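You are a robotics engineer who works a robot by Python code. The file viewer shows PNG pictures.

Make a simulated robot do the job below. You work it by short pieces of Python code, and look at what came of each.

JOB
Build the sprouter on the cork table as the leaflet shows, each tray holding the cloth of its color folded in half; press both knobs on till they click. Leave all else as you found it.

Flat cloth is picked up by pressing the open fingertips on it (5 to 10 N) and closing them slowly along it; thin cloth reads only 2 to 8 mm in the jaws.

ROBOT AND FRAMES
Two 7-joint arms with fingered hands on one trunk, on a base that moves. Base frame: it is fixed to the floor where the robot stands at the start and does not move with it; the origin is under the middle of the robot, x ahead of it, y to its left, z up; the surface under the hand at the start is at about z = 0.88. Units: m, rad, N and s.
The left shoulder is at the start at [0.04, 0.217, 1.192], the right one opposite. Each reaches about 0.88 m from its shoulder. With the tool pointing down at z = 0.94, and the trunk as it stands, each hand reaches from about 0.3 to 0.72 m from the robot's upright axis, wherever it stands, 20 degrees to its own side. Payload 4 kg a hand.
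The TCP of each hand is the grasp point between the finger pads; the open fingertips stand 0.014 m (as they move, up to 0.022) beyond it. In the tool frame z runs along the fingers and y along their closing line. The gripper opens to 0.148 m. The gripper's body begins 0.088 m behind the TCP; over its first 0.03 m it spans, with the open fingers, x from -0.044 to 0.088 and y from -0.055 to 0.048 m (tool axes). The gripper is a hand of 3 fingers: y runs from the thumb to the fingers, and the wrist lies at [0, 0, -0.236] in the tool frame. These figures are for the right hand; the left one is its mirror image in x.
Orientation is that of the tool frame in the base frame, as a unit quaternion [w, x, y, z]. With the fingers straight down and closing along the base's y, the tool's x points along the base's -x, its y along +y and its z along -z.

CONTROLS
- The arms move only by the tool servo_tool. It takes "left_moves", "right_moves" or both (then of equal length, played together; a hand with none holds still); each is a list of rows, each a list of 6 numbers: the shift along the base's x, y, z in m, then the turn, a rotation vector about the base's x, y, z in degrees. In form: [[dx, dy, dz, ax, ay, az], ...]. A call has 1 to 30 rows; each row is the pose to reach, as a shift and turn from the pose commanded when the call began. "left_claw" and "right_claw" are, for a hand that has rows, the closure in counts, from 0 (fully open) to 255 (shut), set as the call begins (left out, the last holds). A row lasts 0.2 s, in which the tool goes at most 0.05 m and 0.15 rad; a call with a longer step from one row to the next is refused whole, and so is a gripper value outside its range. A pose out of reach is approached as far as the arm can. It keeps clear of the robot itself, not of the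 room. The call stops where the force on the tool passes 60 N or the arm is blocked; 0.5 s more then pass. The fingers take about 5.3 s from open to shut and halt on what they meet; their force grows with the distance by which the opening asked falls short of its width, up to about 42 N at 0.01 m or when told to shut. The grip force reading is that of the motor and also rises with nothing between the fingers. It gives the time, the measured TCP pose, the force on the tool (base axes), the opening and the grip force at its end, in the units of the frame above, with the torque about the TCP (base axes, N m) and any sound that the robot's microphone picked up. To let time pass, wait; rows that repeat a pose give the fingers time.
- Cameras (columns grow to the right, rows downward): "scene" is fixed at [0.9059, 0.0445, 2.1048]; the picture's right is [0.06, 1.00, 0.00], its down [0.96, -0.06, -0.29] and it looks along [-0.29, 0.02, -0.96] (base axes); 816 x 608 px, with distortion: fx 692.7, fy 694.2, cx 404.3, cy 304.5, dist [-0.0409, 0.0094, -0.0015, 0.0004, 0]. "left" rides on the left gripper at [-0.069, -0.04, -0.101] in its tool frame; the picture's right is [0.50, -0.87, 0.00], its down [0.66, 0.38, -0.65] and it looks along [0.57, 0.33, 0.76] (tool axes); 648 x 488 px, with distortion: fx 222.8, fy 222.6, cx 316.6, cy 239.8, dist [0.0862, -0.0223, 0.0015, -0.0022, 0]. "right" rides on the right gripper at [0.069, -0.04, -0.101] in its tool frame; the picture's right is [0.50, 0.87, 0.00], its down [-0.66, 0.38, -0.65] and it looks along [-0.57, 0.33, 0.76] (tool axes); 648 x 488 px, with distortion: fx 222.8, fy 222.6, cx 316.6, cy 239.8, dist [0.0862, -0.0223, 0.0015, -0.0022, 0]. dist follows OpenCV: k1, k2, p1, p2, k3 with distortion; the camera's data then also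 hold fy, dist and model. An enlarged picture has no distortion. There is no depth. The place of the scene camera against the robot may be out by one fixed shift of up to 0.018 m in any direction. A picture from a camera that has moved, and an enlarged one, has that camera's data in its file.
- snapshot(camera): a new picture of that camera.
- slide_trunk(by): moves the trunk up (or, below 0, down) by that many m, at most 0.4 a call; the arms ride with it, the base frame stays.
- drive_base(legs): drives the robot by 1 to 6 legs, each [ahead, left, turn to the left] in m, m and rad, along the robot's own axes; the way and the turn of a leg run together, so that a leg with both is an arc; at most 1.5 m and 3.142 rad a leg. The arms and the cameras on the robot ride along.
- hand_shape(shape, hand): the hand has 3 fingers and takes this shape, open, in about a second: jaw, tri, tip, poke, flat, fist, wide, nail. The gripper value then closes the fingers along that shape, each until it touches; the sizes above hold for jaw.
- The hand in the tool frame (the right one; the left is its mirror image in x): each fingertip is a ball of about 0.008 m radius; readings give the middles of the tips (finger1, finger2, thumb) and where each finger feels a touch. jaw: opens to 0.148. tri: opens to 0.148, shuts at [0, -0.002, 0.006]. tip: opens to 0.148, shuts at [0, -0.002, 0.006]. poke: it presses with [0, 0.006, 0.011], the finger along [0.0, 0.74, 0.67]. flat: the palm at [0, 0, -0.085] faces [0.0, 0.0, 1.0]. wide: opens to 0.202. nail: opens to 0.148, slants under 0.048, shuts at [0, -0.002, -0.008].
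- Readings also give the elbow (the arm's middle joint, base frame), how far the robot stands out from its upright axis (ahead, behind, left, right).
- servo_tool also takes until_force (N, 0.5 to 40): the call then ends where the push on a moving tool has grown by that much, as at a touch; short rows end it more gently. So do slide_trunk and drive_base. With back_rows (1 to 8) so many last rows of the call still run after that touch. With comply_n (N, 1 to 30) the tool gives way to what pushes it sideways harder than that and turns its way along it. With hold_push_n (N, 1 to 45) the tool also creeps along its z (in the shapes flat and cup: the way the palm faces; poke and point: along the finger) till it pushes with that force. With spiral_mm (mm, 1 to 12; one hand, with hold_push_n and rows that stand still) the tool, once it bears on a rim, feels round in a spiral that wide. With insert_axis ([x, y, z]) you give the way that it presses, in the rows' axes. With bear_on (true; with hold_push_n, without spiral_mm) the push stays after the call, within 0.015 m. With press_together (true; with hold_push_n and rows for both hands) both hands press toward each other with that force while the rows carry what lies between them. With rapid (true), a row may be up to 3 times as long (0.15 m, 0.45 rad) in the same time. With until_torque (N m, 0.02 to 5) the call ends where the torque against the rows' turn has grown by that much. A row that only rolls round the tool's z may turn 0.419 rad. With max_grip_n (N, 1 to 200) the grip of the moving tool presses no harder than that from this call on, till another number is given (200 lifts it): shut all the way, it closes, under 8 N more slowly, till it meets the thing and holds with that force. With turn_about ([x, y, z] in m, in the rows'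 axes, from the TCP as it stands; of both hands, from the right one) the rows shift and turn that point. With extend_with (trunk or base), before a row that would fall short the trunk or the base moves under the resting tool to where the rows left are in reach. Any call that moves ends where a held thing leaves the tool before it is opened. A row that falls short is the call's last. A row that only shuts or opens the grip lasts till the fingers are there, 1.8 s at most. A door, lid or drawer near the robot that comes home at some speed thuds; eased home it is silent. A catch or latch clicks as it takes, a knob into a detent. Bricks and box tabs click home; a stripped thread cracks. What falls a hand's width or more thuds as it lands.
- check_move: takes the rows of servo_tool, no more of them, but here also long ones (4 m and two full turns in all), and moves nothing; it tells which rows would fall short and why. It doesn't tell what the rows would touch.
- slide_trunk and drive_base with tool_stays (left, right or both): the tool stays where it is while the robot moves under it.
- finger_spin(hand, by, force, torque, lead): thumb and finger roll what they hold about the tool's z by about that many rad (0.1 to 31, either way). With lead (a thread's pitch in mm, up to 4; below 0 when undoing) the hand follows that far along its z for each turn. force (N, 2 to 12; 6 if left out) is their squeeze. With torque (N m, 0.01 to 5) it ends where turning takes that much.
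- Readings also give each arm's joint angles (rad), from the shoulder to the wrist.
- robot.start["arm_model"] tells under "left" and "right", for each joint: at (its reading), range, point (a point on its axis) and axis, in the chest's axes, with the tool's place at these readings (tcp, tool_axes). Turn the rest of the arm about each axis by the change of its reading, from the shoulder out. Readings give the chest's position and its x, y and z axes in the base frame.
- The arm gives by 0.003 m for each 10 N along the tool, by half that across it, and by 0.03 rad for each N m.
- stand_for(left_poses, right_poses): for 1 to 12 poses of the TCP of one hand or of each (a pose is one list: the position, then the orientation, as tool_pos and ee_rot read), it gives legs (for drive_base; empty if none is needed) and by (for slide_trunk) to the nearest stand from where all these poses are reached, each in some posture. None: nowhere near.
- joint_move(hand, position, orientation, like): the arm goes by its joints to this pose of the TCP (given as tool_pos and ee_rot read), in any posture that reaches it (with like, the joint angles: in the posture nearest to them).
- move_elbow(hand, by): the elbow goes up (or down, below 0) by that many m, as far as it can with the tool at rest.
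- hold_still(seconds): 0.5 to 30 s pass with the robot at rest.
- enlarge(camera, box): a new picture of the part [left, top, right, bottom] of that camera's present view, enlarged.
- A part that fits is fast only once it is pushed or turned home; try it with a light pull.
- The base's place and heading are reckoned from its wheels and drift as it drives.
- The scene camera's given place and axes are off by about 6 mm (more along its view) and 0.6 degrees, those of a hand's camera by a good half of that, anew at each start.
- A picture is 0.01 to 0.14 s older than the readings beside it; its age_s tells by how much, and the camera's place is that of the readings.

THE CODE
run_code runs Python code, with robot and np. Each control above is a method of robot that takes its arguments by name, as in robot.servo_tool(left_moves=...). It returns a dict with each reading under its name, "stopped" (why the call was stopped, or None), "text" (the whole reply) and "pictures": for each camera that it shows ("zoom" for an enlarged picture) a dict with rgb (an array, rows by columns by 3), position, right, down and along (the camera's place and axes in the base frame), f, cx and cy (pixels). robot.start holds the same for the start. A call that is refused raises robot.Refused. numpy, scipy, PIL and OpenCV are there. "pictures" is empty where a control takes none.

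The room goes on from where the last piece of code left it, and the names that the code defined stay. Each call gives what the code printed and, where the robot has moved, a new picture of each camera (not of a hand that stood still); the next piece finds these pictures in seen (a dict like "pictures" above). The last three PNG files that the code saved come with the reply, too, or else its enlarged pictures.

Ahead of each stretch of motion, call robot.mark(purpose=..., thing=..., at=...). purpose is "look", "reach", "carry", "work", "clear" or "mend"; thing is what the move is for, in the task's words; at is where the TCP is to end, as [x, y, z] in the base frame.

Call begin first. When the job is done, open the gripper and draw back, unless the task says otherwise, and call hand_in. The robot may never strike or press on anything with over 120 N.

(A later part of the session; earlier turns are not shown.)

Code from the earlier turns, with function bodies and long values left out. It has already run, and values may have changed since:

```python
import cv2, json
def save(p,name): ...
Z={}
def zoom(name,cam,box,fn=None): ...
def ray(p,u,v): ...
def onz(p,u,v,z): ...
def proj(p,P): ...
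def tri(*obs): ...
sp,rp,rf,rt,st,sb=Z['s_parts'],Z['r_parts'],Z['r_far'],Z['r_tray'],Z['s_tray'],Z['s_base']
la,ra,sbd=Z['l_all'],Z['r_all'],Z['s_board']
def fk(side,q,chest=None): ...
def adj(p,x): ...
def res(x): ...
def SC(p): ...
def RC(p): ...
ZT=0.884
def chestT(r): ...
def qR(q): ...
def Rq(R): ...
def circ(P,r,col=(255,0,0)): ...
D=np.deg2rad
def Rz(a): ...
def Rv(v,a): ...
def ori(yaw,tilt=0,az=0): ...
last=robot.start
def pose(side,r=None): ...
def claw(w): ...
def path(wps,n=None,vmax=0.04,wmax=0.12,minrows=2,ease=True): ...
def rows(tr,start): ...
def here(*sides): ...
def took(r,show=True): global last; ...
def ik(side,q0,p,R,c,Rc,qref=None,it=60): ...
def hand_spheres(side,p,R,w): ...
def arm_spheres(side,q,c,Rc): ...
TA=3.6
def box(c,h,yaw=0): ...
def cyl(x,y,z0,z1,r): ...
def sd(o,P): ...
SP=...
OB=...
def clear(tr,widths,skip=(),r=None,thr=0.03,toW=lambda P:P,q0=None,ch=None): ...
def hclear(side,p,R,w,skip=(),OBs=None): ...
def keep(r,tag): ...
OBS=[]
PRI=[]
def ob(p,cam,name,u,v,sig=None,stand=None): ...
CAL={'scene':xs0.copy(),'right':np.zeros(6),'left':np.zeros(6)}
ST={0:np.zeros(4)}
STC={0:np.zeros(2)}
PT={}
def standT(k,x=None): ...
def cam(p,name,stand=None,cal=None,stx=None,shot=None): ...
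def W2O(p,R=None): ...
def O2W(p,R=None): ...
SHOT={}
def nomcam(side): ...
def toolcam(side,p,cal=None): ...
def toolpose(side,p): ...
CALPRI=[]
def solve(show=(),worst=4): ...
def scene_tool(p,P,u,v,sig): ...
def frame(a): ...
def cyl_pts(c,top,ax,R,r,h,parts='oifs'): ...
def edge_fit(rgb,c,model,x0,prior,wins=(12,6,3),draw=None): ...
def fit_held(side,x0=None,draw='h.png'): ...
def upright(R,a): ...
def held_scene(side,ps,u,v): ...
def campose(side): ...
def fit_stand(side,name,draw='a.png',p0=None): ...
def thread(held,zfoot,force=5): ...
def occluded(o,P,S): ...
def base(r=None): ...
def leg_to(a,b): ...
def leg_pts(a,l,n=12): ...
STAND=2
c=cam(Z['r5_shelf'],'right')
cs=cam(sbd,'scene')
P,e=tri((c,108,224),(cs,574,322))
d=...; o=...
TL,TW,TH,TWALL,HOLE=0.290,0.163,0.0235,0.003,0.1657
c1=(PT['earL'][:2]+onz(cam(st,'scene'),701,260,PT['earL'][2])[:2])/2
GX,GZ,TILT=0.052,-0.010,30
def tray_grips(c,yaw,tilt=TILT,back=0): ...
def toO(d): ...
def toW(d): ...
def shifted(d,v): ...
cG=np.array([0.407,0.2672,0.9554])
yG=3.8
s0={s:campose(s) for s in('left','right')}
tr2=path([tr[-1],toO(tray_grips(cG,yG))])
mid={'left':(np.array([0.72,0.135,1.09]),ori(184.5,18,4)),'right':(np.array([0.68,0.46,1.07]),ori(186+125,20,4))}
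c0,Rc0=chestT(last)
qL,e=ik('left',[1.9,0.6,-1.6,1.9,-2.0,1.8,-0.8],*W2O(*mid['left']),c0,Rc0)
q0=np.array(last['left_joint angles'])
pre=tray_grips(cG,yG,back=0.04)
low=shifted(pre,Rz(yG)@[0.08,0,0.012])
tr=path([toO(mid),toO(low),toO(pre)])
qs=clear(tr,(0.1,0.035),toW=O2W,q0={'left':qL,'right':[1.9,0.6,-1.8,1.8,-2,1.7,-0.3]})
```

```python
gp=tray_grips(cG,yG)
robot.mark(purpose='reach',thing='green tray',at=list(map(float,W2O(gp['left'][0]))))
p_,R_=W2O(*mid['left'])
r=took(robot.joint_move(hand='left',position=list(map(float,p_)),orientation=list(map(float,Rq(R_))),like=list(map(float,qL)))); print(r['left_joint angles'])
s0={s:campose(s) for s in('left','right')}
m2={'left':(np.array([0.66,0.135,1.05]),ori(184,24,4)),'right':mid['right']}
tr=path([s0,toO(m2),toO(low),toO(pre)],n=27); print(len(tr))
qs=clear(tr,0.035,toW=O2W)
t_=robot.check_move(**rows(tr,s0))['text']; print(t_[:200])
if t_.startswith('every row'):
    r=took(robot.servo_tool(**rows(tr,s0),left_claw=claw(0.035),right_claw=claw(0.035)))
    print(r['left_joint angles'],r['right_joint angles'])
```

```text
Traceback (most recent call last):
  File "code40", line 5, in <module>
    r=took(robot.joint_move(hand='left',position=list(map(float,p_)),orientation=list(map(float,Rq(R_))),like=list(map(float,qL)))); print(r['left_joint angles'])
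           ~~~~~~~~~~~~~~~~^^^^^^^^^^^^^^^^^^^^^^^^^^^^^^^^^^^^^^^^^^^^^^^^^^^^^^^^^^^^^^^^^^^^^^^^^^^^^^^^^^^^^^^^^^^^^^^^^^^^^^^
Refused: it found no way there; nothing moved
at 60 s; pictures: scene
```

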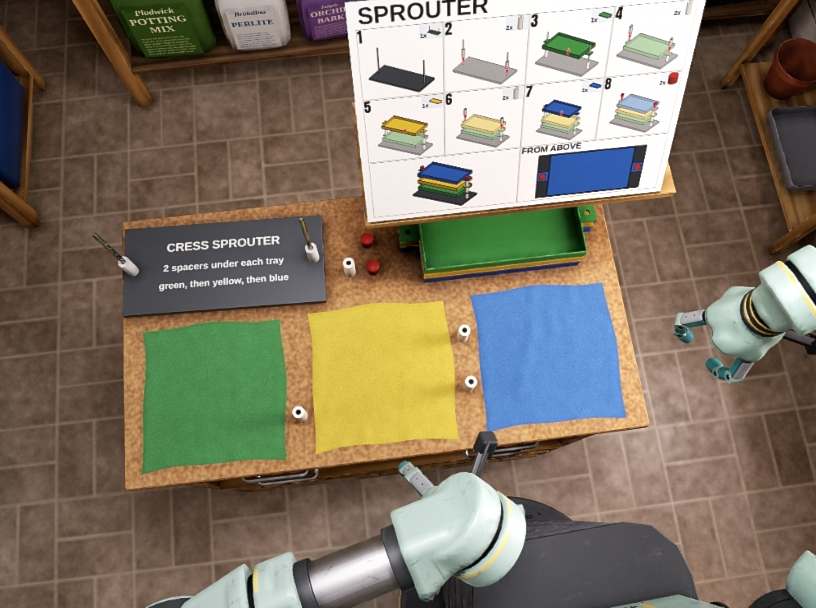

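```python
q0=np.array(last['left_joint angles']); res_=[]
def swing(qa,qb,side='left'):
    P=np.array([c0+Rc0@fk(side,qa+(qb-qa)*u)[0] for u in np.linspace(0,1,15)]); a,b=P[0],P[-1]; d=(b-a)/np.linalg.norm(b-a)
    t=np.clip((P-a)@d,0,np.linalg.norm(b-a)); return np.linalg.norm(P-a-t[:,None]*d,axis=1).max(),min(a[2],b[2])-P[:,2].min()
for tgt in([0.72,0.135,1.09],[0.74,0.09,1.10],[0.78,0.06,1.12],[0.72,0.05,1.09],[0.80,0.1,1.14]):
    for seed in([1.9,0.6,-1.6,1.9,-2.0,1.8,-0.8],[1.4,0.7,-1.0,2.1,-2.0,1.5,-0.8],[1.0,0.8,-0.6,2.1,-2.0,1.2,-0.8],[0.6,0.5,-0.5,2.2,-2.3,1.3,-0.8]):
        q,e=ik('left',seed,*W2O(tgt,ori(184.5,18,4)),c0,Rc0); print(tgt,q.round(2),round(e,4),np.round(swing(q0,q),3))
```

```text
[0.72, 0.135, 1.09] [ 1.96  0.66 -1.63  2.13 -2.1   1.83 -0.71] 0.0001 [0.195 0.004]
[0.72, 0.135, 1.09] [ 1.82  0.66 -1.44  2.13 -2.25  2.04 -0.81] 0.0001 [0.205 0.008]
[0.72, 0.135, 1.09] [ 1.74  0.65 -1.35  2.13 -2.34  2.16 -0.88] 0.0001 [0.211 0.011]
[0.72, 0.135, 1.09] [ 1.66  0.63 -1.24  2.13 -2.46  2.3  -0.98] 0.0 [0.218 0.015]
[0.74, 0.09, 1.1] [ 2.01  0.8  -1.64  2.19 -2.07  1.85 -0.8 ] 0.0 [0.183 0.005]
[0.74, 0.09, 1.1] [ 1.83  0.8  -1.41  2.19 -2.23  2.07 -0.9 ] 0.0001 [0.193 0.009]
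[0.74, 0.09, 1.1] [ 1.75  0.78 -1.3   2.19 -2.31  2.19 -0.97] 0.0001 [0.197 0.011]
[0.74, 0.09, 1.1] [ 1.67  0.76 -1.19  2.19 -2.42  2.32 -1.05] 0.0 [0.203 0.014]
[0.78, 0.06, 1.12] [ 2.08  0.93 -1.61  2.29 -2.01  1.91 -0.85] 0.0 [0.166 0.007]
[0.78, 0.06, 1.12] [ 1.88  0.92 -1.35  2.29 -2.16  2.13 -0.95] 0.0 [0.175 0.01 ]
[0.78, 0.06, 1.12] [ 1.79  0.9  -1.23  2.29 -2.25  2.25 -1.01] 0.0 [0.179 0.012]
[0.78, 0.06, 1.12] [ 1.71  0.88 -1.12  2.29 -2.34  2.38 -1.09] 0.0 [0.184 0.014]
[0.72, 0.05, 1.09] [ 1.99  0.88 -1.68  2.12 -2.09  1.81 -0.94] 0.0 [0.181 0.006]
[0.72, 0.05, 1.09] [ 1.8   0.88 -1.43  2.12 -2.25  2.03 -1.04] 0.0001 [0.19  0.009]
[0.72, 0.05, 1.09] [ 1.71  0.87 -1.3   2.12 -2.34  2.15 -1.11] 0.0001 [0.194 0.01 ]
[0.72, 0.05, 1.09] [ 1.62  0.85 -1.18  2.12 -2.44  2.27 -1.19] 0.0 [0.199 0.012]
[0.8, 0.1, 1.14] [ 2.12  0.82 -1.53  2.33 -1.95  1.95 -0.72] 0.0 [0.168 0.007]
[0.8, 0.1, 1.14] [ 1.94  0.8  -1.32  2.33 -2.09  2.17 -0.81] 0.0 [0.177 0.013]
[0.8, 0.1, 1.14] [ 1.86  0.78 -1.21  2.33 -2.18  2.29 -0.86] 0.0 [0.182 0.016]
[0.8, 0.1, 1.14] [ 1.78  0.76 -1.11  2.33 -2.28  2.43 -0.94] 0.0 [0.188 0.02 ]
at 60 s; pictures: none, as the robot has not moved
```

```python
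p_,R_=W2O([0.80,0.06,1.14],ori(184.5,15,4))
qL,e=ik('left',[2.1,0.9,-1.65,2.3,-2.0,1.85,-0.85],p_,R_,c0,Rc0); print(qL,e,swing(q0,qL))
r=took(robot.joint_move(hand='left',position=list(map(float,p_)),orientation=list(map(float,Rq(R_))),like=list(map(float,qL)))); print(r['left_joint angles'])
s0={s:campose(s) for s in('left','right')}
m2={'left':(np.array([0.67,0.13,1.05]),ori(184,24,4)),'right':mid['right']}
tr=path([s0,toO(m2),toO(low),toO(pre)],n=27); print(len(tr))
qs=clear(tr,0.035,toW=O2W)
t_=robot.check_move(**rows(tr,s0))['text']; print(t_[:200])
if t_.startswith('every row'):
    r=took(robot.servo_tool(**rows(tr,s0),left_claw=claw(0.035),right_claw=claw(0.035)))
    print(r['left_joint angles'],r['right_joint angles'])
```

```text
[ 2.1746  0.9263 -1.6311  2.2733 -1.9048  1.9412 -0.8869] 1.5119187917896373e-05 (np.float64(0.15843080246318197), np.float64(0.008786319573559354))
t 66.0 stopped: None
  left [0.8295, 0.0615, 1.1394] F [-0.3, -0.3, -0.6] M [0.05, -0.03, -0.06] w 0.1479 g 0.1
  right [0.7543, 0.5028, 1.1808] F [-0.1, -1.5, -0.5] M [0.26, -0.04, 0.01] w 0.0395 g 0.2
[2.168, 0.934, -1.609, 2.286, -1.911, 1.958, -0.883]
27
left ik err 0.0002 q [ 1.66  0.43 -1.73  1.41 -2.3   1.37 -0.92]
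right ik err 0.0002 q [ 1.81  0.49 -1.98  1.5  -2.17  1.22 -0.73]
 clear: {'l-stack': (0.012, 'thumbtip', 26), 'r-stack': (0.012, 'ftip', 26)}
every row is in reach
left fingertips at the last pose, as now bent (base frame): [[0.462, 0.097, 1.017], [0.585, 0.099, 0.946], [0.521, 0.221, 0.981]]
right fingertips at the last pose, as now bent (
t 72.1 stopped: None
  left [0.526, 0.1393, 0.9867] F [-0.4, 0.3, 0.7] M [-0.07, -0.12, -0.02] w 0.0351 g 0.1
  right [0.5182, 0.4348, 0.9855] F [0.1, -1.4, 0.1] M [0.18, -0.01, -0.12] w 0.0343 g 0.0
  | left joints allow a turn about the tool's z of: [2.269, -4.363]
  | right joints allow a turn about the tool's z of: [4.189, -2.443]
[1.672, 0.443, -1.733, 1.44, -2.314, 1.386, -0.909] [1.806, 0.499, -1.962, 1.525, -2.196, 1.253, -0.726]
at 72 s; pictures: scene, right, left
```

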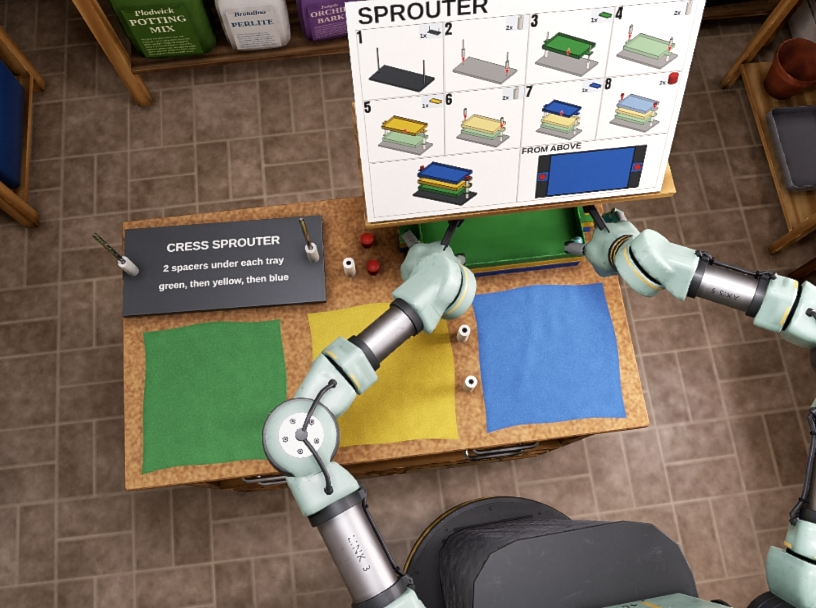

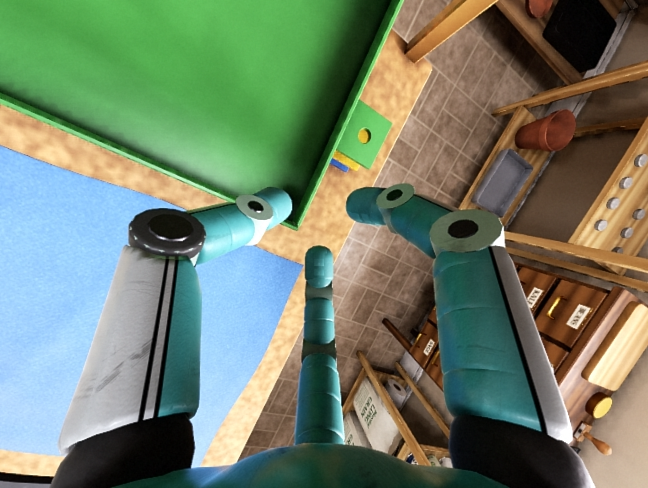

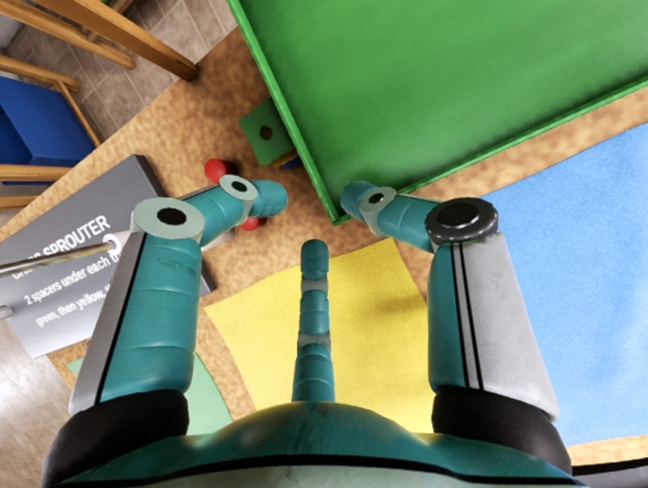

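```python
zoom('r6','right',[230,80,430,270])
zoom('l6','left',[205,80,405,270])
def blob(p,uv,rad=14,thr=0.5,dark=True,ch=None):
    "centroid of a dark (or bright) blob near uv"
    im=p['rgb'].astype(float); g=im.mean(2) if ch is None else im[...,ch]; u,v=int(round(uv[0])),int(round(uv[1])); y0,x0=max(0,v-rad),max(0,u-rad); w=g[y0:v+rad+1,x0:u+rad+1]
    if not dark: w=-w
    c=np.median(w[v-y0-1:v-y0+2,u-x0-1:u-x0+2]); t=c+thr*(np.percentile(w,85)-c); n,lab=cv2.connectedComponents((w<t).astype(np.uint8),connectivity=4); m=lab==lab[v-y0,u-x0]
    yy,xx=np.nonzero(m); return np.array([xx.mean()+x0,yy.mean()+y0]),int(m.sum())
Rp,Lp=seen['right'],seen['left']
capsR=[blob(Rp,uv) for uv in[(255,206),(393,194),(461,229)]]; capsL=[blob(Lp,uv) for uv in[(377,198),(238,186),(171,216)]]; print(capsR,capsL)
print(last['left_fingertips'],last['right_fingertips'])
```

```text
[(array([255.0862, 205.6466]), 116), (array([393.8542, 194.6319]), 144), (array([462.0827, 228.4965]), 423)] [(array([375.4423, 197.7404]), 104), (array([238.8174, 186.087 ]), 115), (array([171.1823, 216.0911]), 395)]
[[-0.0215, 0.0127, 0.0062], [0.0208, 0.0123, 0.0065], [0.0, -0.0243, 0.0055]] [[0.0222, 0.0124, 0.0057], [-0.0221, 0.013, 0.0065], [-0.0001, -0.0244, 0.0057]]
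at 72 s; pictures: r6.png, l6.png
```

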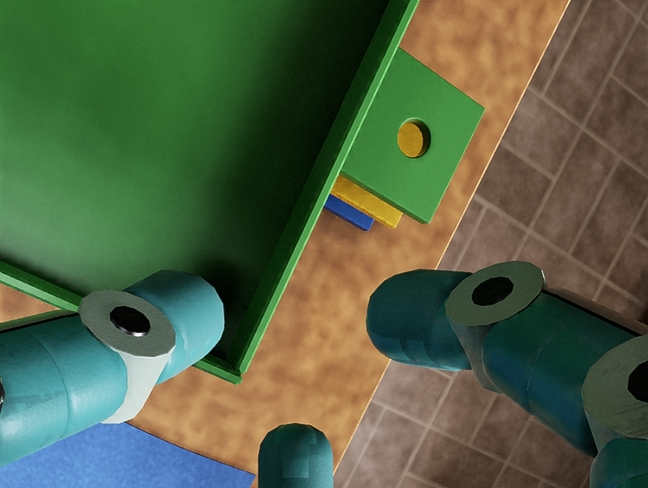

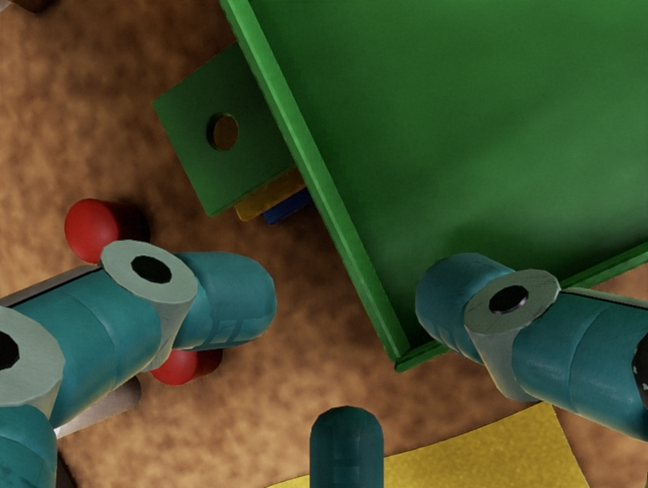

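```python
def onplane(c,u,v,n,d0):
    o,d=ray(c,u,v); n=np.array(n,float); return o+d*(d0-o@n)/(d@n)
Rp_={k:x for k,x in Rp.items() if k!='rgb'};Lp_={k:x for k,x in Lp.items() if k!='rgb'}
pairs=[((255.1,205.6),(375.4,197.7),[1,0,0],0.009),((393.85,194.6),(238.8,186.1),[0.5,-0.866,0],0.009),((462.1,228.5),(171.2,216.1),[0.5,-0.866,0],0.011),((167,226),(462,215),[1,0,0],0.011),((319,245.5),(313.5,240),[0,0,1],0.012)]
def mirror_res(ar,al):
    cr,cl=toolcam('right',Rp_,ar),toolcam('left',Lp_,al)
    return np.concatenate([(proj(cl,onplane(cr,*a,n,d)*[-1,1,1])-b)/(0.9 if i<3 else 1.4) for i,(a,b,n,d) in enumerate(pairs)])
CALPRI.append((['right','left'],mirror_res))
# wider prior along the view
for k in('left','right'): pass
src=open('/dev/null').read()
HP=np.r_[0.002,0.002,0.005,0.005,0.005,0.005]
def solve(show=(),worst=4):
    names=sorted({o['name'] for o in OBS}); shots=sorted({o['shot'] for o in OBS if o['cam']!='scene'}); stands=[k for k in ST if k]
    for n in names:
        if PT.get(n) is None:
            oo=[(cam(o['p'],o['cam'],o['stand']),*o['uv']) for o in OBS if o['name']==n]
            PT[n]=tri(*oo)[0] if len({o['shot'] for o in OBS if o['name']==n})>1 else onz(*oo[0],0.93)
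    I={};x0=[]
    def add(k,v): I[k]=np.arange(len(x0),len(x0)+len(v)); x0.extend(v)
    for k in CAL: add(k,CAL[k])
    for k in stands: add(('st',k),ST[k])
    for k in shots: add(k,SHOT.get(k,np.zeros(6)))
    for n in names: add(('p',n),PT[n])
    terms=[]
    terms.append(([I['scene']],lambda a:a/np.r_[[0.012]*3,[0.008]*3]))
    for k in('left','right'): terms.append(([I[k]],lambda a:a/HP))
    for k in stands: terms.append(([I[('st',k)]],lambda a:a/np.array([0.2,0.2,0.2,0.0007])))
    for k in shots: terms.append(([I[k]],lambda a:a/np.r_[[0.0005]*3,[0.0015]*3]))
    for ns,f in PRI:
        if all(n in names for n in ns): terms.append(([I[('p',n)] for n in ns],f))
    for ks,f in CALPRI: terms.append(([I[k] for k in ks],f))
    n0=len(terms)
    for o in OBS:
        if o['cam']=='scene': terms.append(([I['scene'],I[('p',o['name'])]],lambda a,P,o=o:(proj(cam(o['p'],'scene',cal=a),P)-o['uv'])/o['sig']))
        elif o['stand']: terms.append(([I[o['cam']],I[o['shot']],I[('st',o['stand'])],I[('p',o['name'])]],lambda a,s,t,P,o=o:(proj(cam(o['p'],o['cam'],o['stand'],a,t,s),P)-o['uv'])/o['sig']))
        else: terms.append(([I[o['cam']],I[o['shot']],I[('p',o['name'])]],lambda a,s,P,o=o:(proj(cam(o['p'],o['cam'],0,a,None,s),P)-o['uv'])/o['sig']))
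    x=np.array(x0,float)
    for it in range(8):
        H=np.zeros((len(x),len(x)));g=np.zeros(len(x));E=[]
        for m_,(ix,f) in enumerate(terms):
            a=[x[i] for i in ix]; e=np.atleast_1d(f(*a)).astype(float); J=[]
            for m,i in enumerate(ix):
                for j in range(len(i)):
                    b=[v.copy() for v in a]; b[m][j]+=1e-6; J.append((np.atleast_1d(f(*b))-e)/1e-6)
            J=np.array(J).T; al=np.concatenate(ix); w=1/max(1,np.linalg.norm(e)/3) if m_>=n0 else 1; E.append(e)
            H[np.ix_(al,al)]+=w*J.T@J; g[al]+=w*J.T@e
        H+=np.eye(len(x))*10; dx=-np.linalg.solve(H,g); x+=dx
        if np.abs(dx).max()<3e-5: break
    C=np.linalg.inv(H)
    for k in CAL: CAL[k]=x[I[k]]
    for k in stands: ST[k]=x[I[('st',k)]]
    for k in shots: SHOT[k]=x[I[k]]
    for n in names: PT[n]=x[I[('p',n)]]
    print({k:v.round(4).tolist() for k,v in CAL.items()})
    if STAND: print('stand',STAND,ST[STAND],np.sqrt(np.diag(C)[I[('st',STAND)]]))
    for n in show: print(' ',n,PT[n],'+-',np.sqrt(np.diag(C)[I[('p',n)]]))
    bad=sorted([(round(float(np.linalg.norm(e)),1),o['name'],o['cam']) for e,o in zip(E[n0:],OBS)],reverse=True)[:worst]; print('worst',bad)
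for n,uv in dict(earR=(414,138),tr_fR=(238,377),b2=(255,475)).items(): ob(Z['r6'],'right',n,*uv,2 if n!='tr_fR' else 3)
for n,uv in dict(earL=(223,131),tr_fL=(398,366),y2=(551,402)).items(): ob(Z['l6'],'left',n,*uv,2 if n!='tr_fL' else 3)
for n,uv in dict(y1=(204.5,307),pl_nL=(135,153),g2=(66,363)).items(): ob(Lp,'left',n,*uv,1.2)
ob(st,'scene','earR',701,260);ob(st,'scene','tr_fR',703,392)
PRI.append((('earL','earR'),lambda a,b:(a[2]-b[2])/0.0003));PRI.append((('tr_fL','tr_fR'),lambda a,b:(a[2]-b[2])/0.0005))
PRI.append((('earL','earR','tipL','tipR'),lambda a,b,c,d:(np.linalg.norm(a-b)-np.linalg.norm(c-d))/0.0003))
solve(show=['earL','earR','tr_fL','tr_fR','tr_nR','tipL','tipR','g3']); print(mirror_res(CAL['right'],CAL['left']).round(1))
for s,p,n,uv in(('right',Z['r6'],'earR',(414,138)),('left',Z['l6'],'earL',(223,131))): print(n,onz(cam(p,s),*uv,PT[n][2])-PT[n])
```

```text
{'scene': [-0.0083, 0.0088, -0.0052, 0.012, -0.0074, -0.0002], 'right': [-0.0011, -0.0008, 0.0065, 0.0017, -0.0004, -0.0003], 'left': [0.0011, 0.0028, 0.0055, 0.0024, 0.0042, -0.0022]}
stand 2 [-0.0431  0.0129  0.0404 -0.0003] [0.0011 0.002  0.0023 0.0006]
  earL [0.4177 0.1016 0.9343] +- [0.0006 0.0008 0.0013]
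  earR [0.3959 0.4326 0.9343] +- [0.0011 0.0012 0.0014]
  tr_fL [0.4975 0.1279 0.953 ] +- [0.0006 0.0008 0.0014]
  tr_fR [0.478  0.4172 0.953 ] +- [0.0011 0.0013 0.0015]
  tr_nR [0.3157 0.408  0.9531] +- [0.0011 0.0029 0.0014]
  tipL [ 0.4438 -0.0737  1.0739] +- [0.0004 0.0005 0.0011]
  tipR [ 0.4517 -0.4053  1.0739] +- [0.0006 0.0006 0.0012]
  g3 [ 0.8056 -0.1299  0.8829] +- [0.0009 0.001  0.0014]
worst [(97.3, 'g2', 'left'), (2.0, 'tr_fL', 'right'), (1.8, 'y1', 'right'), (1.6, 'g2', 'right')]
[ 1.1  0.4  0.   0.4 -0.3 -0.  -0.5 -0.4 -0.1  0.1]
earR [0.0001 0.     0.    ]
earL [ 0.0002 -0.0001  0.    ]
at 72 s; pictures: none, as the robot has not moved
```

```python
OBS[:]=[o for o in OBS if not(o['name']=='g2' and o['cam']=='left')]
cG=np.r_[(PT['earL'][:2]+PT['earR'][:2])/2,PT['tr_fL'][2]]; d=PT['earR']-PT['earL']; yG=np.rad2deg(np.arctan2(-d[0],d[1])); print(cG,yG)
s0={s:campose(s) for s in('left','right')}
gp=tray_grips(cG,yG)
tr=path([s0,toO(tray_grips(cG,yG,back=0.02)),toO(gp)],vmax=0.012)
r=took(robot.servo_tool(**rows(tr,s0),until_force=5))
for s in s0: print(s,campose(s)[0]-toO(gp)[s][0])
zoom('a','right',[250,130,400,280]);zoom('b','left',[235,130,385,280])
```

```text
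[0.4068 0.2671 0.953 ] 3.7644351784903782
t 74.5 stopped: None
  left [0.5056, 0.1397, 0.9488] F [-0.5, -0.4, 1.7] M [0.06, -0.15, -0.06] w 0.0351 g 0.0
  right [0.4989, 0.432, 0.949] F [0.9, -1.3, 0.4] M [0.17, 0.05, -0.11] w 0.0343 g 0.1
  | left_touch: [-, -, [0.0046, -0.027, 0.0144]]
  | left joints allow a turn about the tool's z of: [2.269, -4.363]
  | right joints allow a turn about the tool's z of: [4.189, -2.443]
left [-0.0005 -0.0003 -0.    ]
right [ 0.0002  0.0004 -0.0001]
at 74 s; pictures: scene, right, left, a.png, b.png
```

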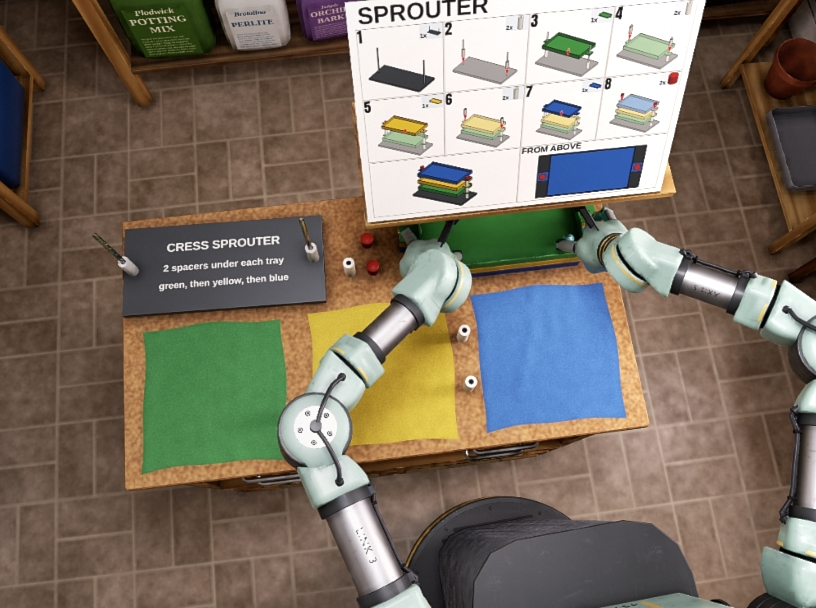

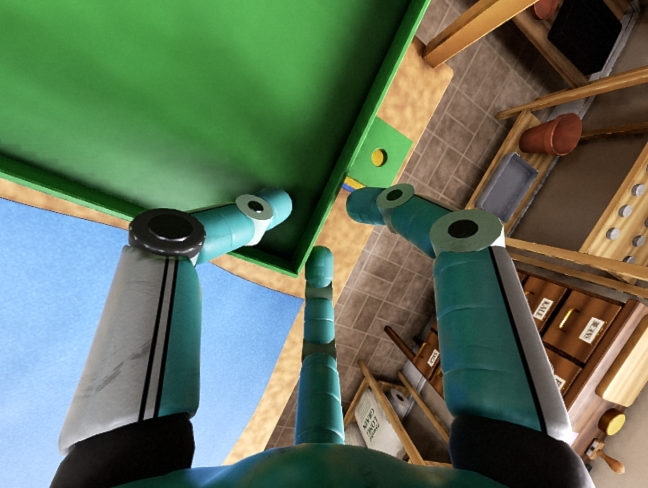

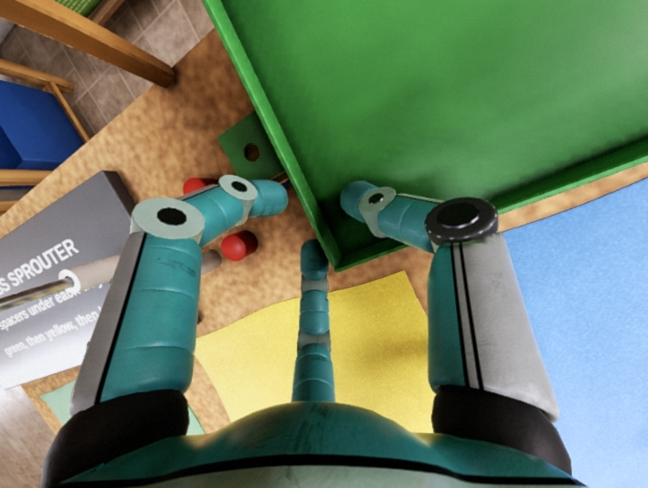

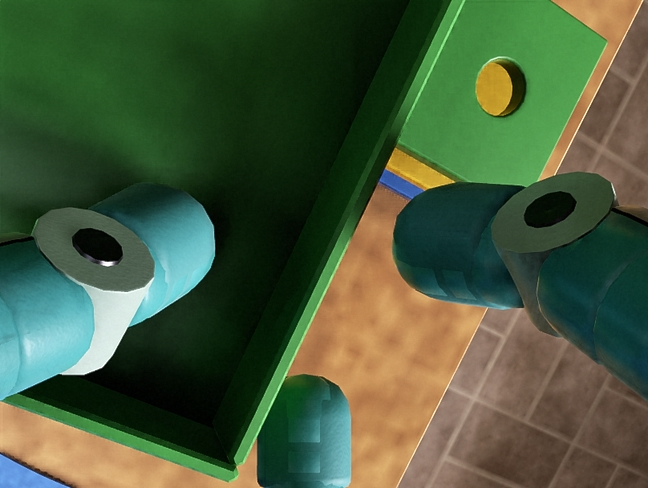

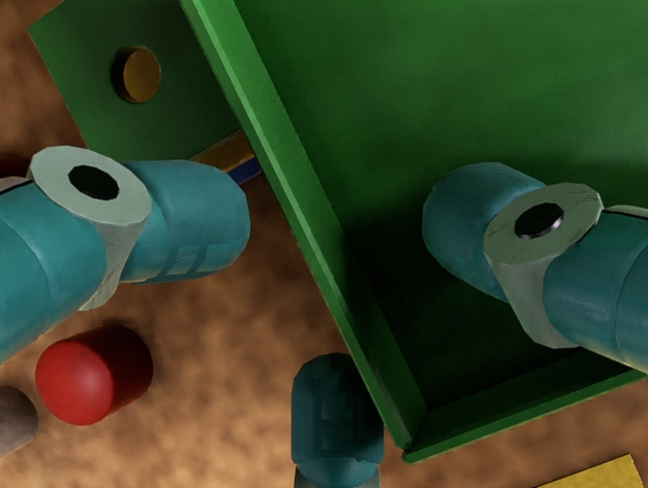

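```python
ob(Z['a'],'right','earR',500,87,2.5); ob(Z['b'],'left','earL',136,75,2.5)
rw=[[0,0,0.0015,0,0,0]]*7
r=took(robot.servo_tool(left_moves=rw,right_moves=rw,left_claw=255,right_claw=255,max_grip_n=22))
print(r['left_fingertips'],r['right_fingertips'])
```

```text
t 76.5 stopped: None
  left [0.5056, 0.1395, 0.9491] F [-0.3, -0.8, 0.9] M [0.0, -0.14, -0.07] w 0.0047 g 22.2
  right [0.4983, 0.4318, 0.9501] F [0.5, -0.8, 0.6] M [0.17, -0.03, -0.12] w 0.0031 g 22.0
  | left_mean force: [-0.33, -0.77, 1.09]
  | left_touch: [[-0.0026, 0.0021, 0.0043], -, [0.0004, -0.0028, 0.0046]]
  | right_mean force: [0.4, -0.71, 0.44]
  | right_touch: [[0.0038, 0.0031, 0.0042], [-0.002, 0.003, 0.005], [0.0003, -0.0027, 0.0044]]
  | left joints allow a turn about the tool's z of: [2.269, -4.363]
  | right joints allow a turn about the tool's z of: [4.189, -2.443]
[[-0.0044, 0.005, 0.0053], [0.0056, 0.0057, 0.0037], [-0.0001, -0.0083, 0.0049]] [[0.0068, 0.0062, 0.0034], [-0.0045, 0.0064, 0.005], [-0.0005, -0.0064, 0.0051]]
at 76 s; pictures: scene, right, left
```

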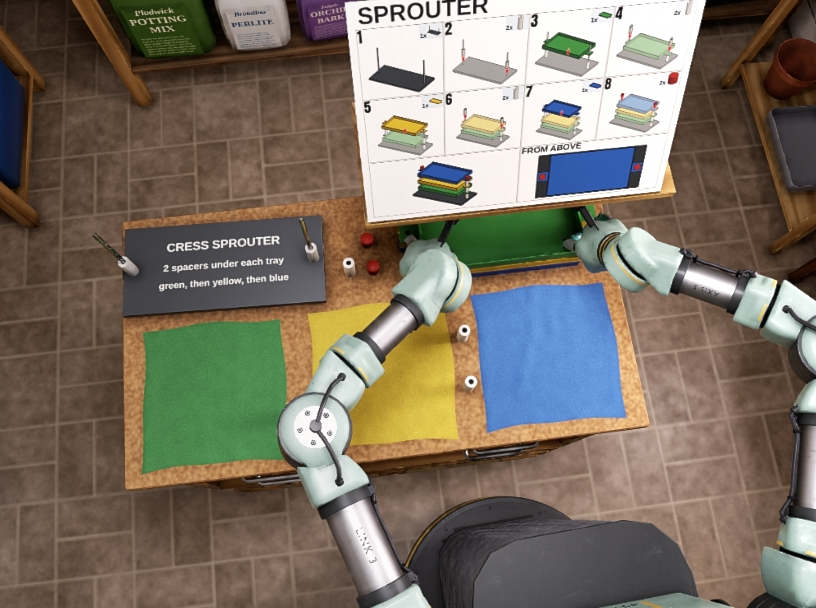

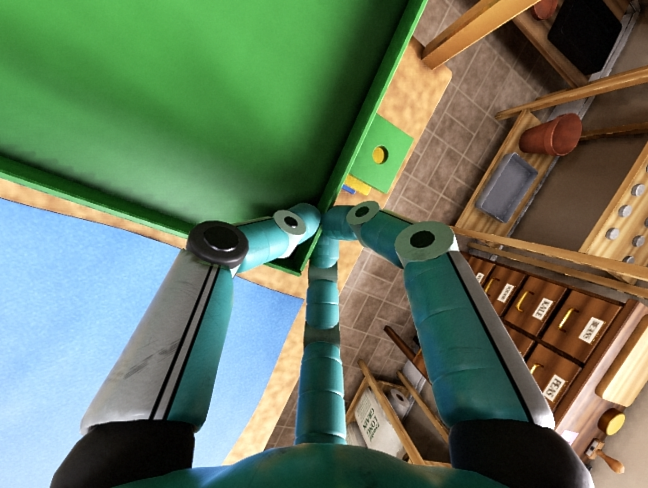

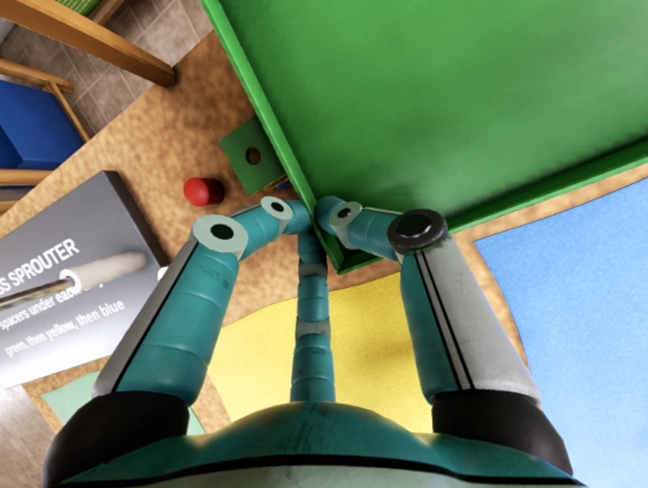

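```python
robot.mark(purpose='carry',thing='green tray onto the rods',at=[0.5,-0.094,0.965])
rw=[[0,0,z,0,0,0] for z in(0,0.003,0.008,0.013,0.016)]
r=took(robot.servo_tool(left_moves=rw,right_moves=rw,max_grip_n=40))
zoom('a','right',[250,20,450,290]);zoom('b','left',[185,20,385,290])
```

```text
t 78.3 stopped: None
  left [0.5058, 0.1401, 0.9656] F [-0.7, 0.8, -0.9] M [-0.12, -0.21, -0.03] w 0.0047 g 39.8
  right [0.4987, 0.4317, 0.9665] F [0.1, -2.0, -1.4] M [0.18, -0.03, -0.15] w 0.0034 g 40.3
  | left_touch: [-, -, [0.0005, -0.0022, 0.004]]
  | right_touch: [-, -, [-0.0005, -0.0024, 0.0044]]
  | left joints allow a turn about the tool's z of: [2.269, -4.363]
  | right joints allow a turn about the tool's z of: [4.189, -2.443]
at 78 s; pictures: scene, right, left, a.png, b.png
```

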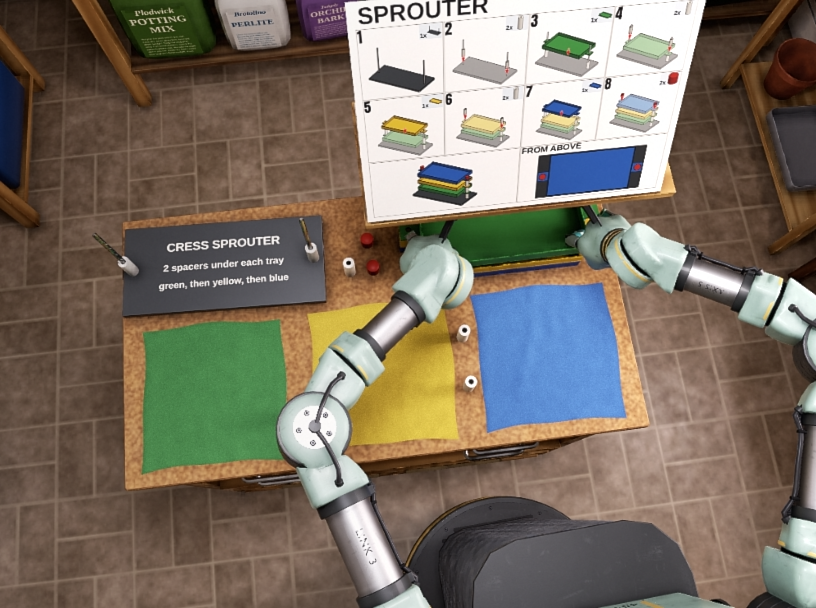

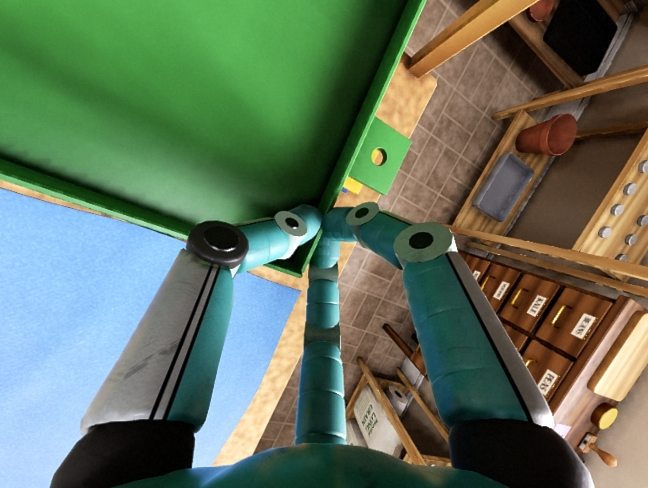

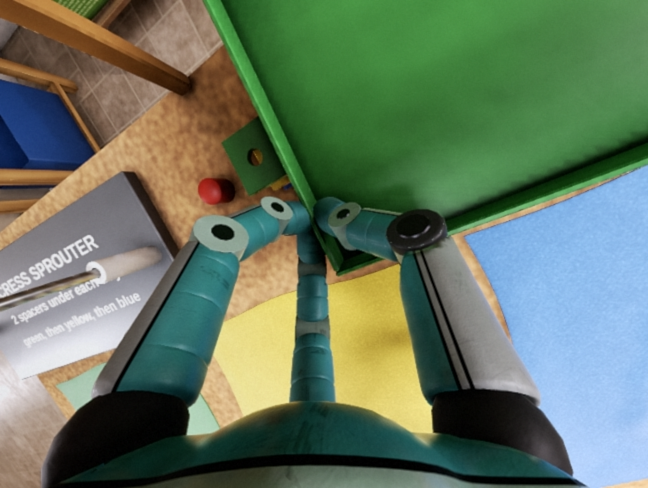

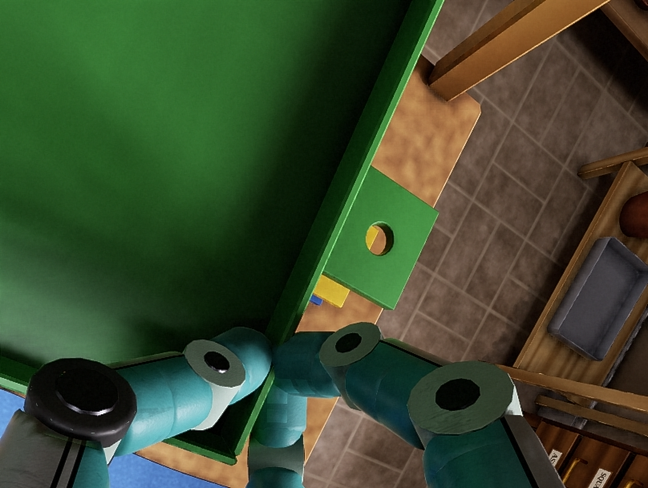

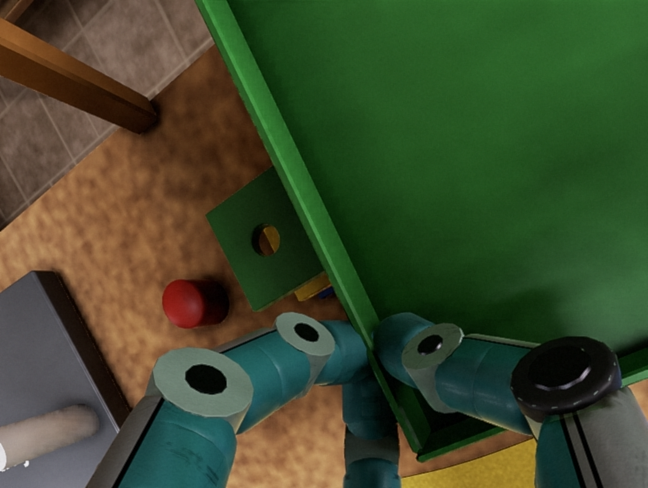

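```python
def rigid(s0,c,dp,dR=np.eye(3)):
    return {s:(c+dp+dR@(p-c),dR@R) for s,(p,R) in s0.items()}
def odir(v): return standT(STAND)[0].T@np.array(v,float)
s0={s:campose(s) for s in('left','right')}; cc=(s0['left'][0]+s0['right'][0])/2
A=Rz(yG)
w=[s0,rigid(s0,cc,odir(A@[0.05,0,0.012])),rigid(s0,cc,odir(A@[0.115,0,0.06])),rigid(s0,cc,odir(A@[0.14,-0.04,0.16]))]
tr=path(w,vmax=0.025); print(len(tr)); qs=clear(tr,0.004,toW=O2W,skip=('stack',),thr=0.04)
def base_true(): b=base(); return np.r_[O2W(np.r_[b[:2],0])[:2],b[2]+ST[STAND][2]]
def drive_clear(goal,poses,q,names=('shelf','leaflet','rodL','rodR')):
    a=base_true(); l=leg_to(a,goal); c0,Rc0=chestT(last); out={}
    SS=[(O2W(P),rad,n) for s in poses for P,rad,n in hand_spheres(s,*poses[s],0.01)+arm_spheres(s,q[s],c0,Rc0)]
    for b in leg_pts(a,l):
        B=Rz(np.rad2deg(b[2]-a[2]))
        for P,rad,n in SS:
            for k in names: out[k]=min(out.get(k,(9,)),(round(float(sd(OB[k],B@(P-np.r_[a[:2],0])+np.r_[b[:2],0])-rad),3),n))
    print('leg',np.round(l,3),out); return l
SR_=np.array([1.132,-0.12,D(183.2)])
leg=drive_clear(SR_,tr[-1],qs)
```

```text
13
left ik err 0.0001 q [ 2.    0.69 -1.7   1.9  -2.2   1.67 -0.89]
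right ik err 0.0001 q [ 2.14  0.51 -1.88  1.91 -2.1   1.56 -0.59]
 clear: {'l-shelf': (0.033, 'body236', 0), 'l-leaflet': (0.038, 'body236', 0), 'r-shelf': (0.033, 'body236', 0), 'r-leaflet': (0.039, 'body236', 0)}
leg [ 0.06   0.447 -0.054] {'shelf': (0.04, 'fk'), 'leaflet': (0.047, 'fk'), 'rodL': (0.125, 'ftip'), 'rodR': (0.132, 'ftip')}
at 78 s; pictures: none, as the robot has not moved
```

```python
r=took(robot.servo_tool(**rows(tr,s0)))
def drive(legs):
    global STAND
    b0=base(); T0=standT(STAND); th=ST[STAND][2]
    r=took(robot.drive_base(legs=legs)); b=base(); new=max(ST)+1
    pw=T0[0]@np.r_[b[:2],0]+T0[1]; STC[new]=b[:2].copy(); ST[new]=np.r_[pw[:2]-b[:2],th,0]; STAND=new; print('stand',new,base_true()*[1,1,180/np.pi]); return r
if not r['stopped']: r=drive([leg])
```

```text
t 81.5 stopped: None
  left [0.6462, 0.103, 1.1254] F [-0.7, 1.6, -1.5] M [-0.1, -0.14, -0.05] w 0.0047 g 40.6
  right [0.6394, 0.3947, 1.1264] F [0.2, -3.3, -1.3] M [0.22, 0.0, -0.18] w 0.0034 g 40.7
  | left_touch: [-, -, [0.0005, -0.0031, 0.0039]]
  | right_touch: [-, -, [-0.0004, -0.0014, 0.0055]]
  | left joints allow a turn about the tool's z of: [2.269, -4.363]
  | right joints allow a turn about the tool's z of: [4.189, -2.443]
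t 84.4 stopped: None
  left [0.5983, -0.3081, 1.1267] F [-0.6, 2.1, -0.8] M [-0.1, -0.22, -0.04] w 0.0047 g 40.2
  right [0.6062, -0.0164, 1.1265] F [-0.7, -3.7, -0.6] M [0.23, -0.2, -0.18] w 0.0034 g 39.7
  | left_touch: [-, -, [0.0004, -0.0029, 0.004]]
  | right_touch: [-, -, [0.0002, -0.0024, 0.0048]]
stand 3 [   1.1306   -0.1147 -176.847 ]
at 84 s; pictures: scene, right, left
```

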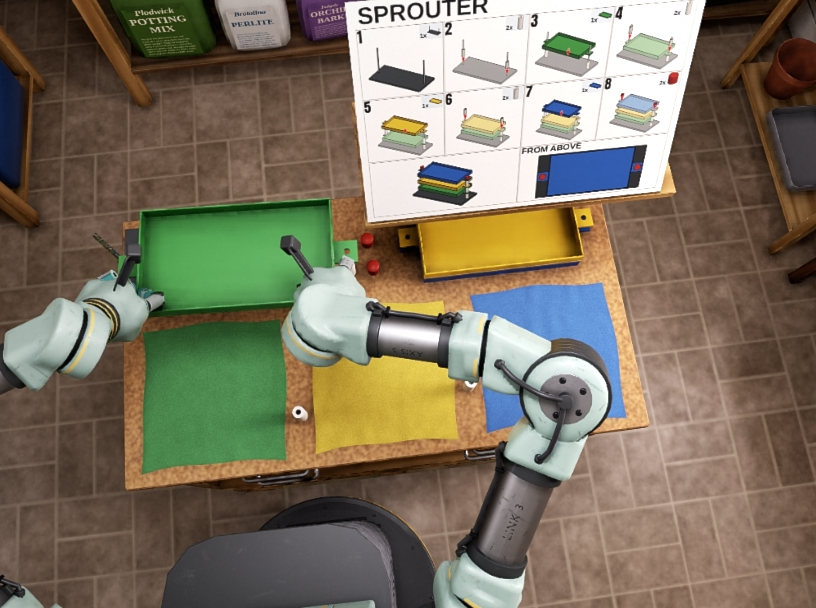

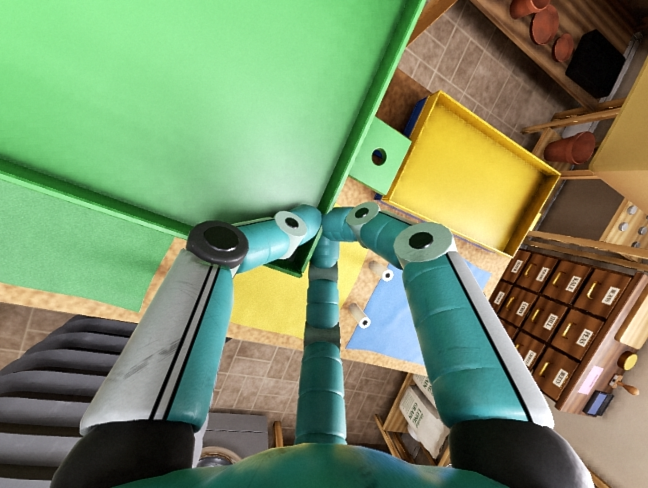

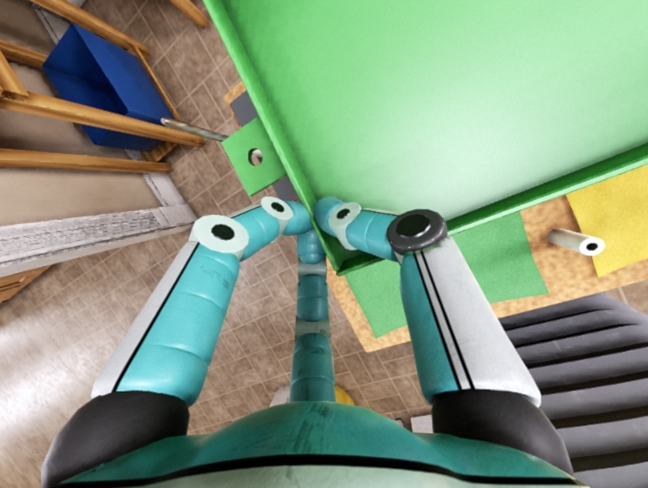

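```python
zoom('l7','left',[140,85,300,205])
zoom('r7','right',[320,105,440,345])
zoom('s7','scene',[85,185,375,330])
```

```text
at 84 s; pictures: l7.png, r7.png, s7.png
```

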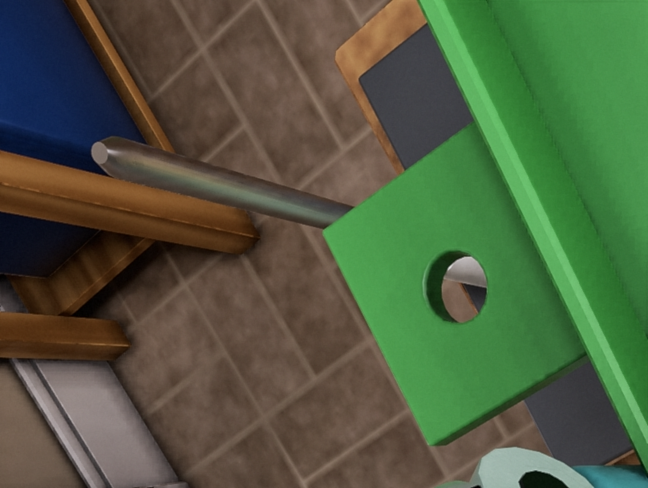

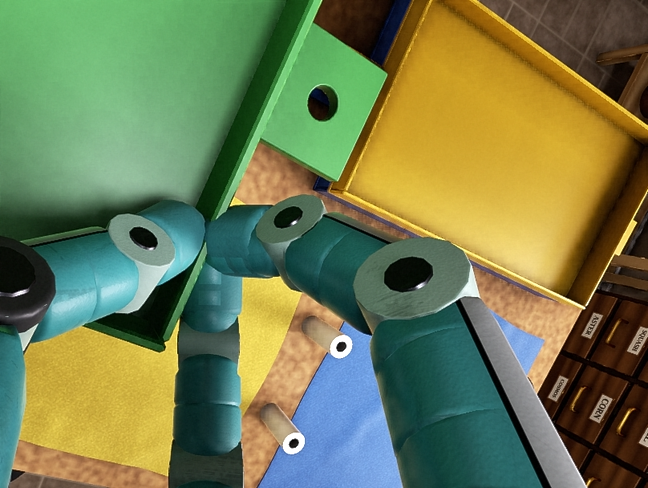

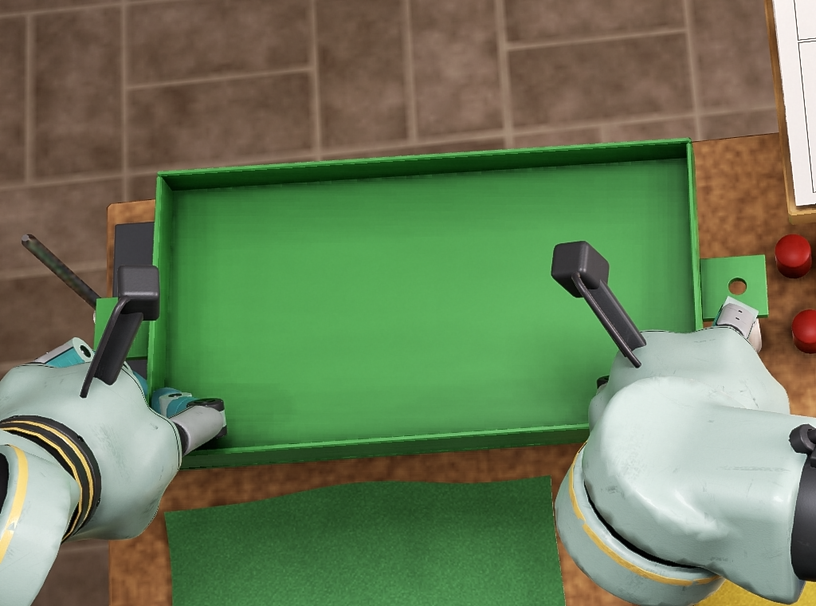

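```python
for n,uv in dict(tipR=(99,153),pl_nR=(359,78)).items(): ob(Z['l7'],'left',n,*uv,2)
ob(sb,'scene','pl_nR',139,241); PRI.append((('baseR','pl_nR'),lambda a,b:(a[2]-b[2])/0.0005))
for n,uv in dict(E=(341,347),F=(294,443),b2=(544,340)).items(): ob(Z['r7'],'right',n,*uv)
for n,uv in dict(D=(592,246),g4=(377,336),g3=(547,293),y4=(597,276)).items(): ob(seen['left'],'left',n,*uv,1.2)
ob(seen['right'],'right','g3',139,313,1.2)
solve(show=['tipL','tipR','earL','g3'])
def ear_pts(c0,A,sg,rh,hw,he):
    "hole centre c0, tray axes A, sg=+1 for the +y ear"
    P=[];T=[]
    for t in np.linspace(0,2*np.pi,32,endpoint=False): P.append([rh*np.cos(t),rh*np.sin(t),0]);T.append([-np.sin(t),np.cos(t),0])
    for u in np.linspace(-0.85,0.85,12): P.append([u*hw,sg*he,0]);T.append([1,0,0])
    for u in np.linspace(-0.6,0.85,10): P.append([-hw,sg*he*u,0]);T.append([0,1,0])
    for u in np.linspace(-0.6,0.85,10): P.append([hw,sg*he*u,0]);T.append([0,1,0])
    return c0+np.array(P)@A.T,np.array(T)@A.T
for s,p,n,sg in(('right',Z['r6'],'earR',1),('left',Z['l6'],'earL',-1)):
    c=cam(p,s,2); x,q=edge_fit(p['rgb'],c,lambda x:ear_pts(np.r_[x[:2],PT[n][2]],Rz(x[2]),sg,*x[3:6]),np.r_[PT[n][:2],3.8,0.0052,0.018,0.015],lambda x:[],wins=(8,4,2),draw=s+'.png'); print(x,q)
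```

```text
{'scene': [-0.008, 0.0082, -0.0041, 0.0123, -0.0075, -0.0004], 'right': [-0.0012, -0.0009, 0.0061, 0.0024, -0.0002, -0.0004], 'left': [0.0011, 0.0021, 0.0049, -0.0035, 0.0045, 0.0002]}
stand 3 [-0.0306  0.0151  0.0335  0.    ] [0.0011 0.0017 0.0023 0.0005]
  tipL [ 0.4436 -0.074   1.074 ] +- [0.0004 0.0005 0.0011]
  tipR [ 0.4515 -0.4059  1.0739] +- [0.0006 0.0006 0.0011]
  earL [0.4175 0.1015 0.9341] +- [0.0006 0.0008 0.0013]
  g3 [ 0.8059 -0.1306  0.8821] +- [0.0009 0.001  0.0014]
worst [(2.0, 'tr_fL', 'right'), (1.9, 'g4', 'left'), (1.7, 'y1', 'right'), (1.4, 'g4', 'right')]
[0.3959 0.433  3.7857 0.0051 0.0184 0.0153] (0.37, 1.0)
[0.4175 0.1013 3.502  0.0051 0.018  0.0158] (0.22, 1.0)
at 84 s; pictures: right.png, left.png
```

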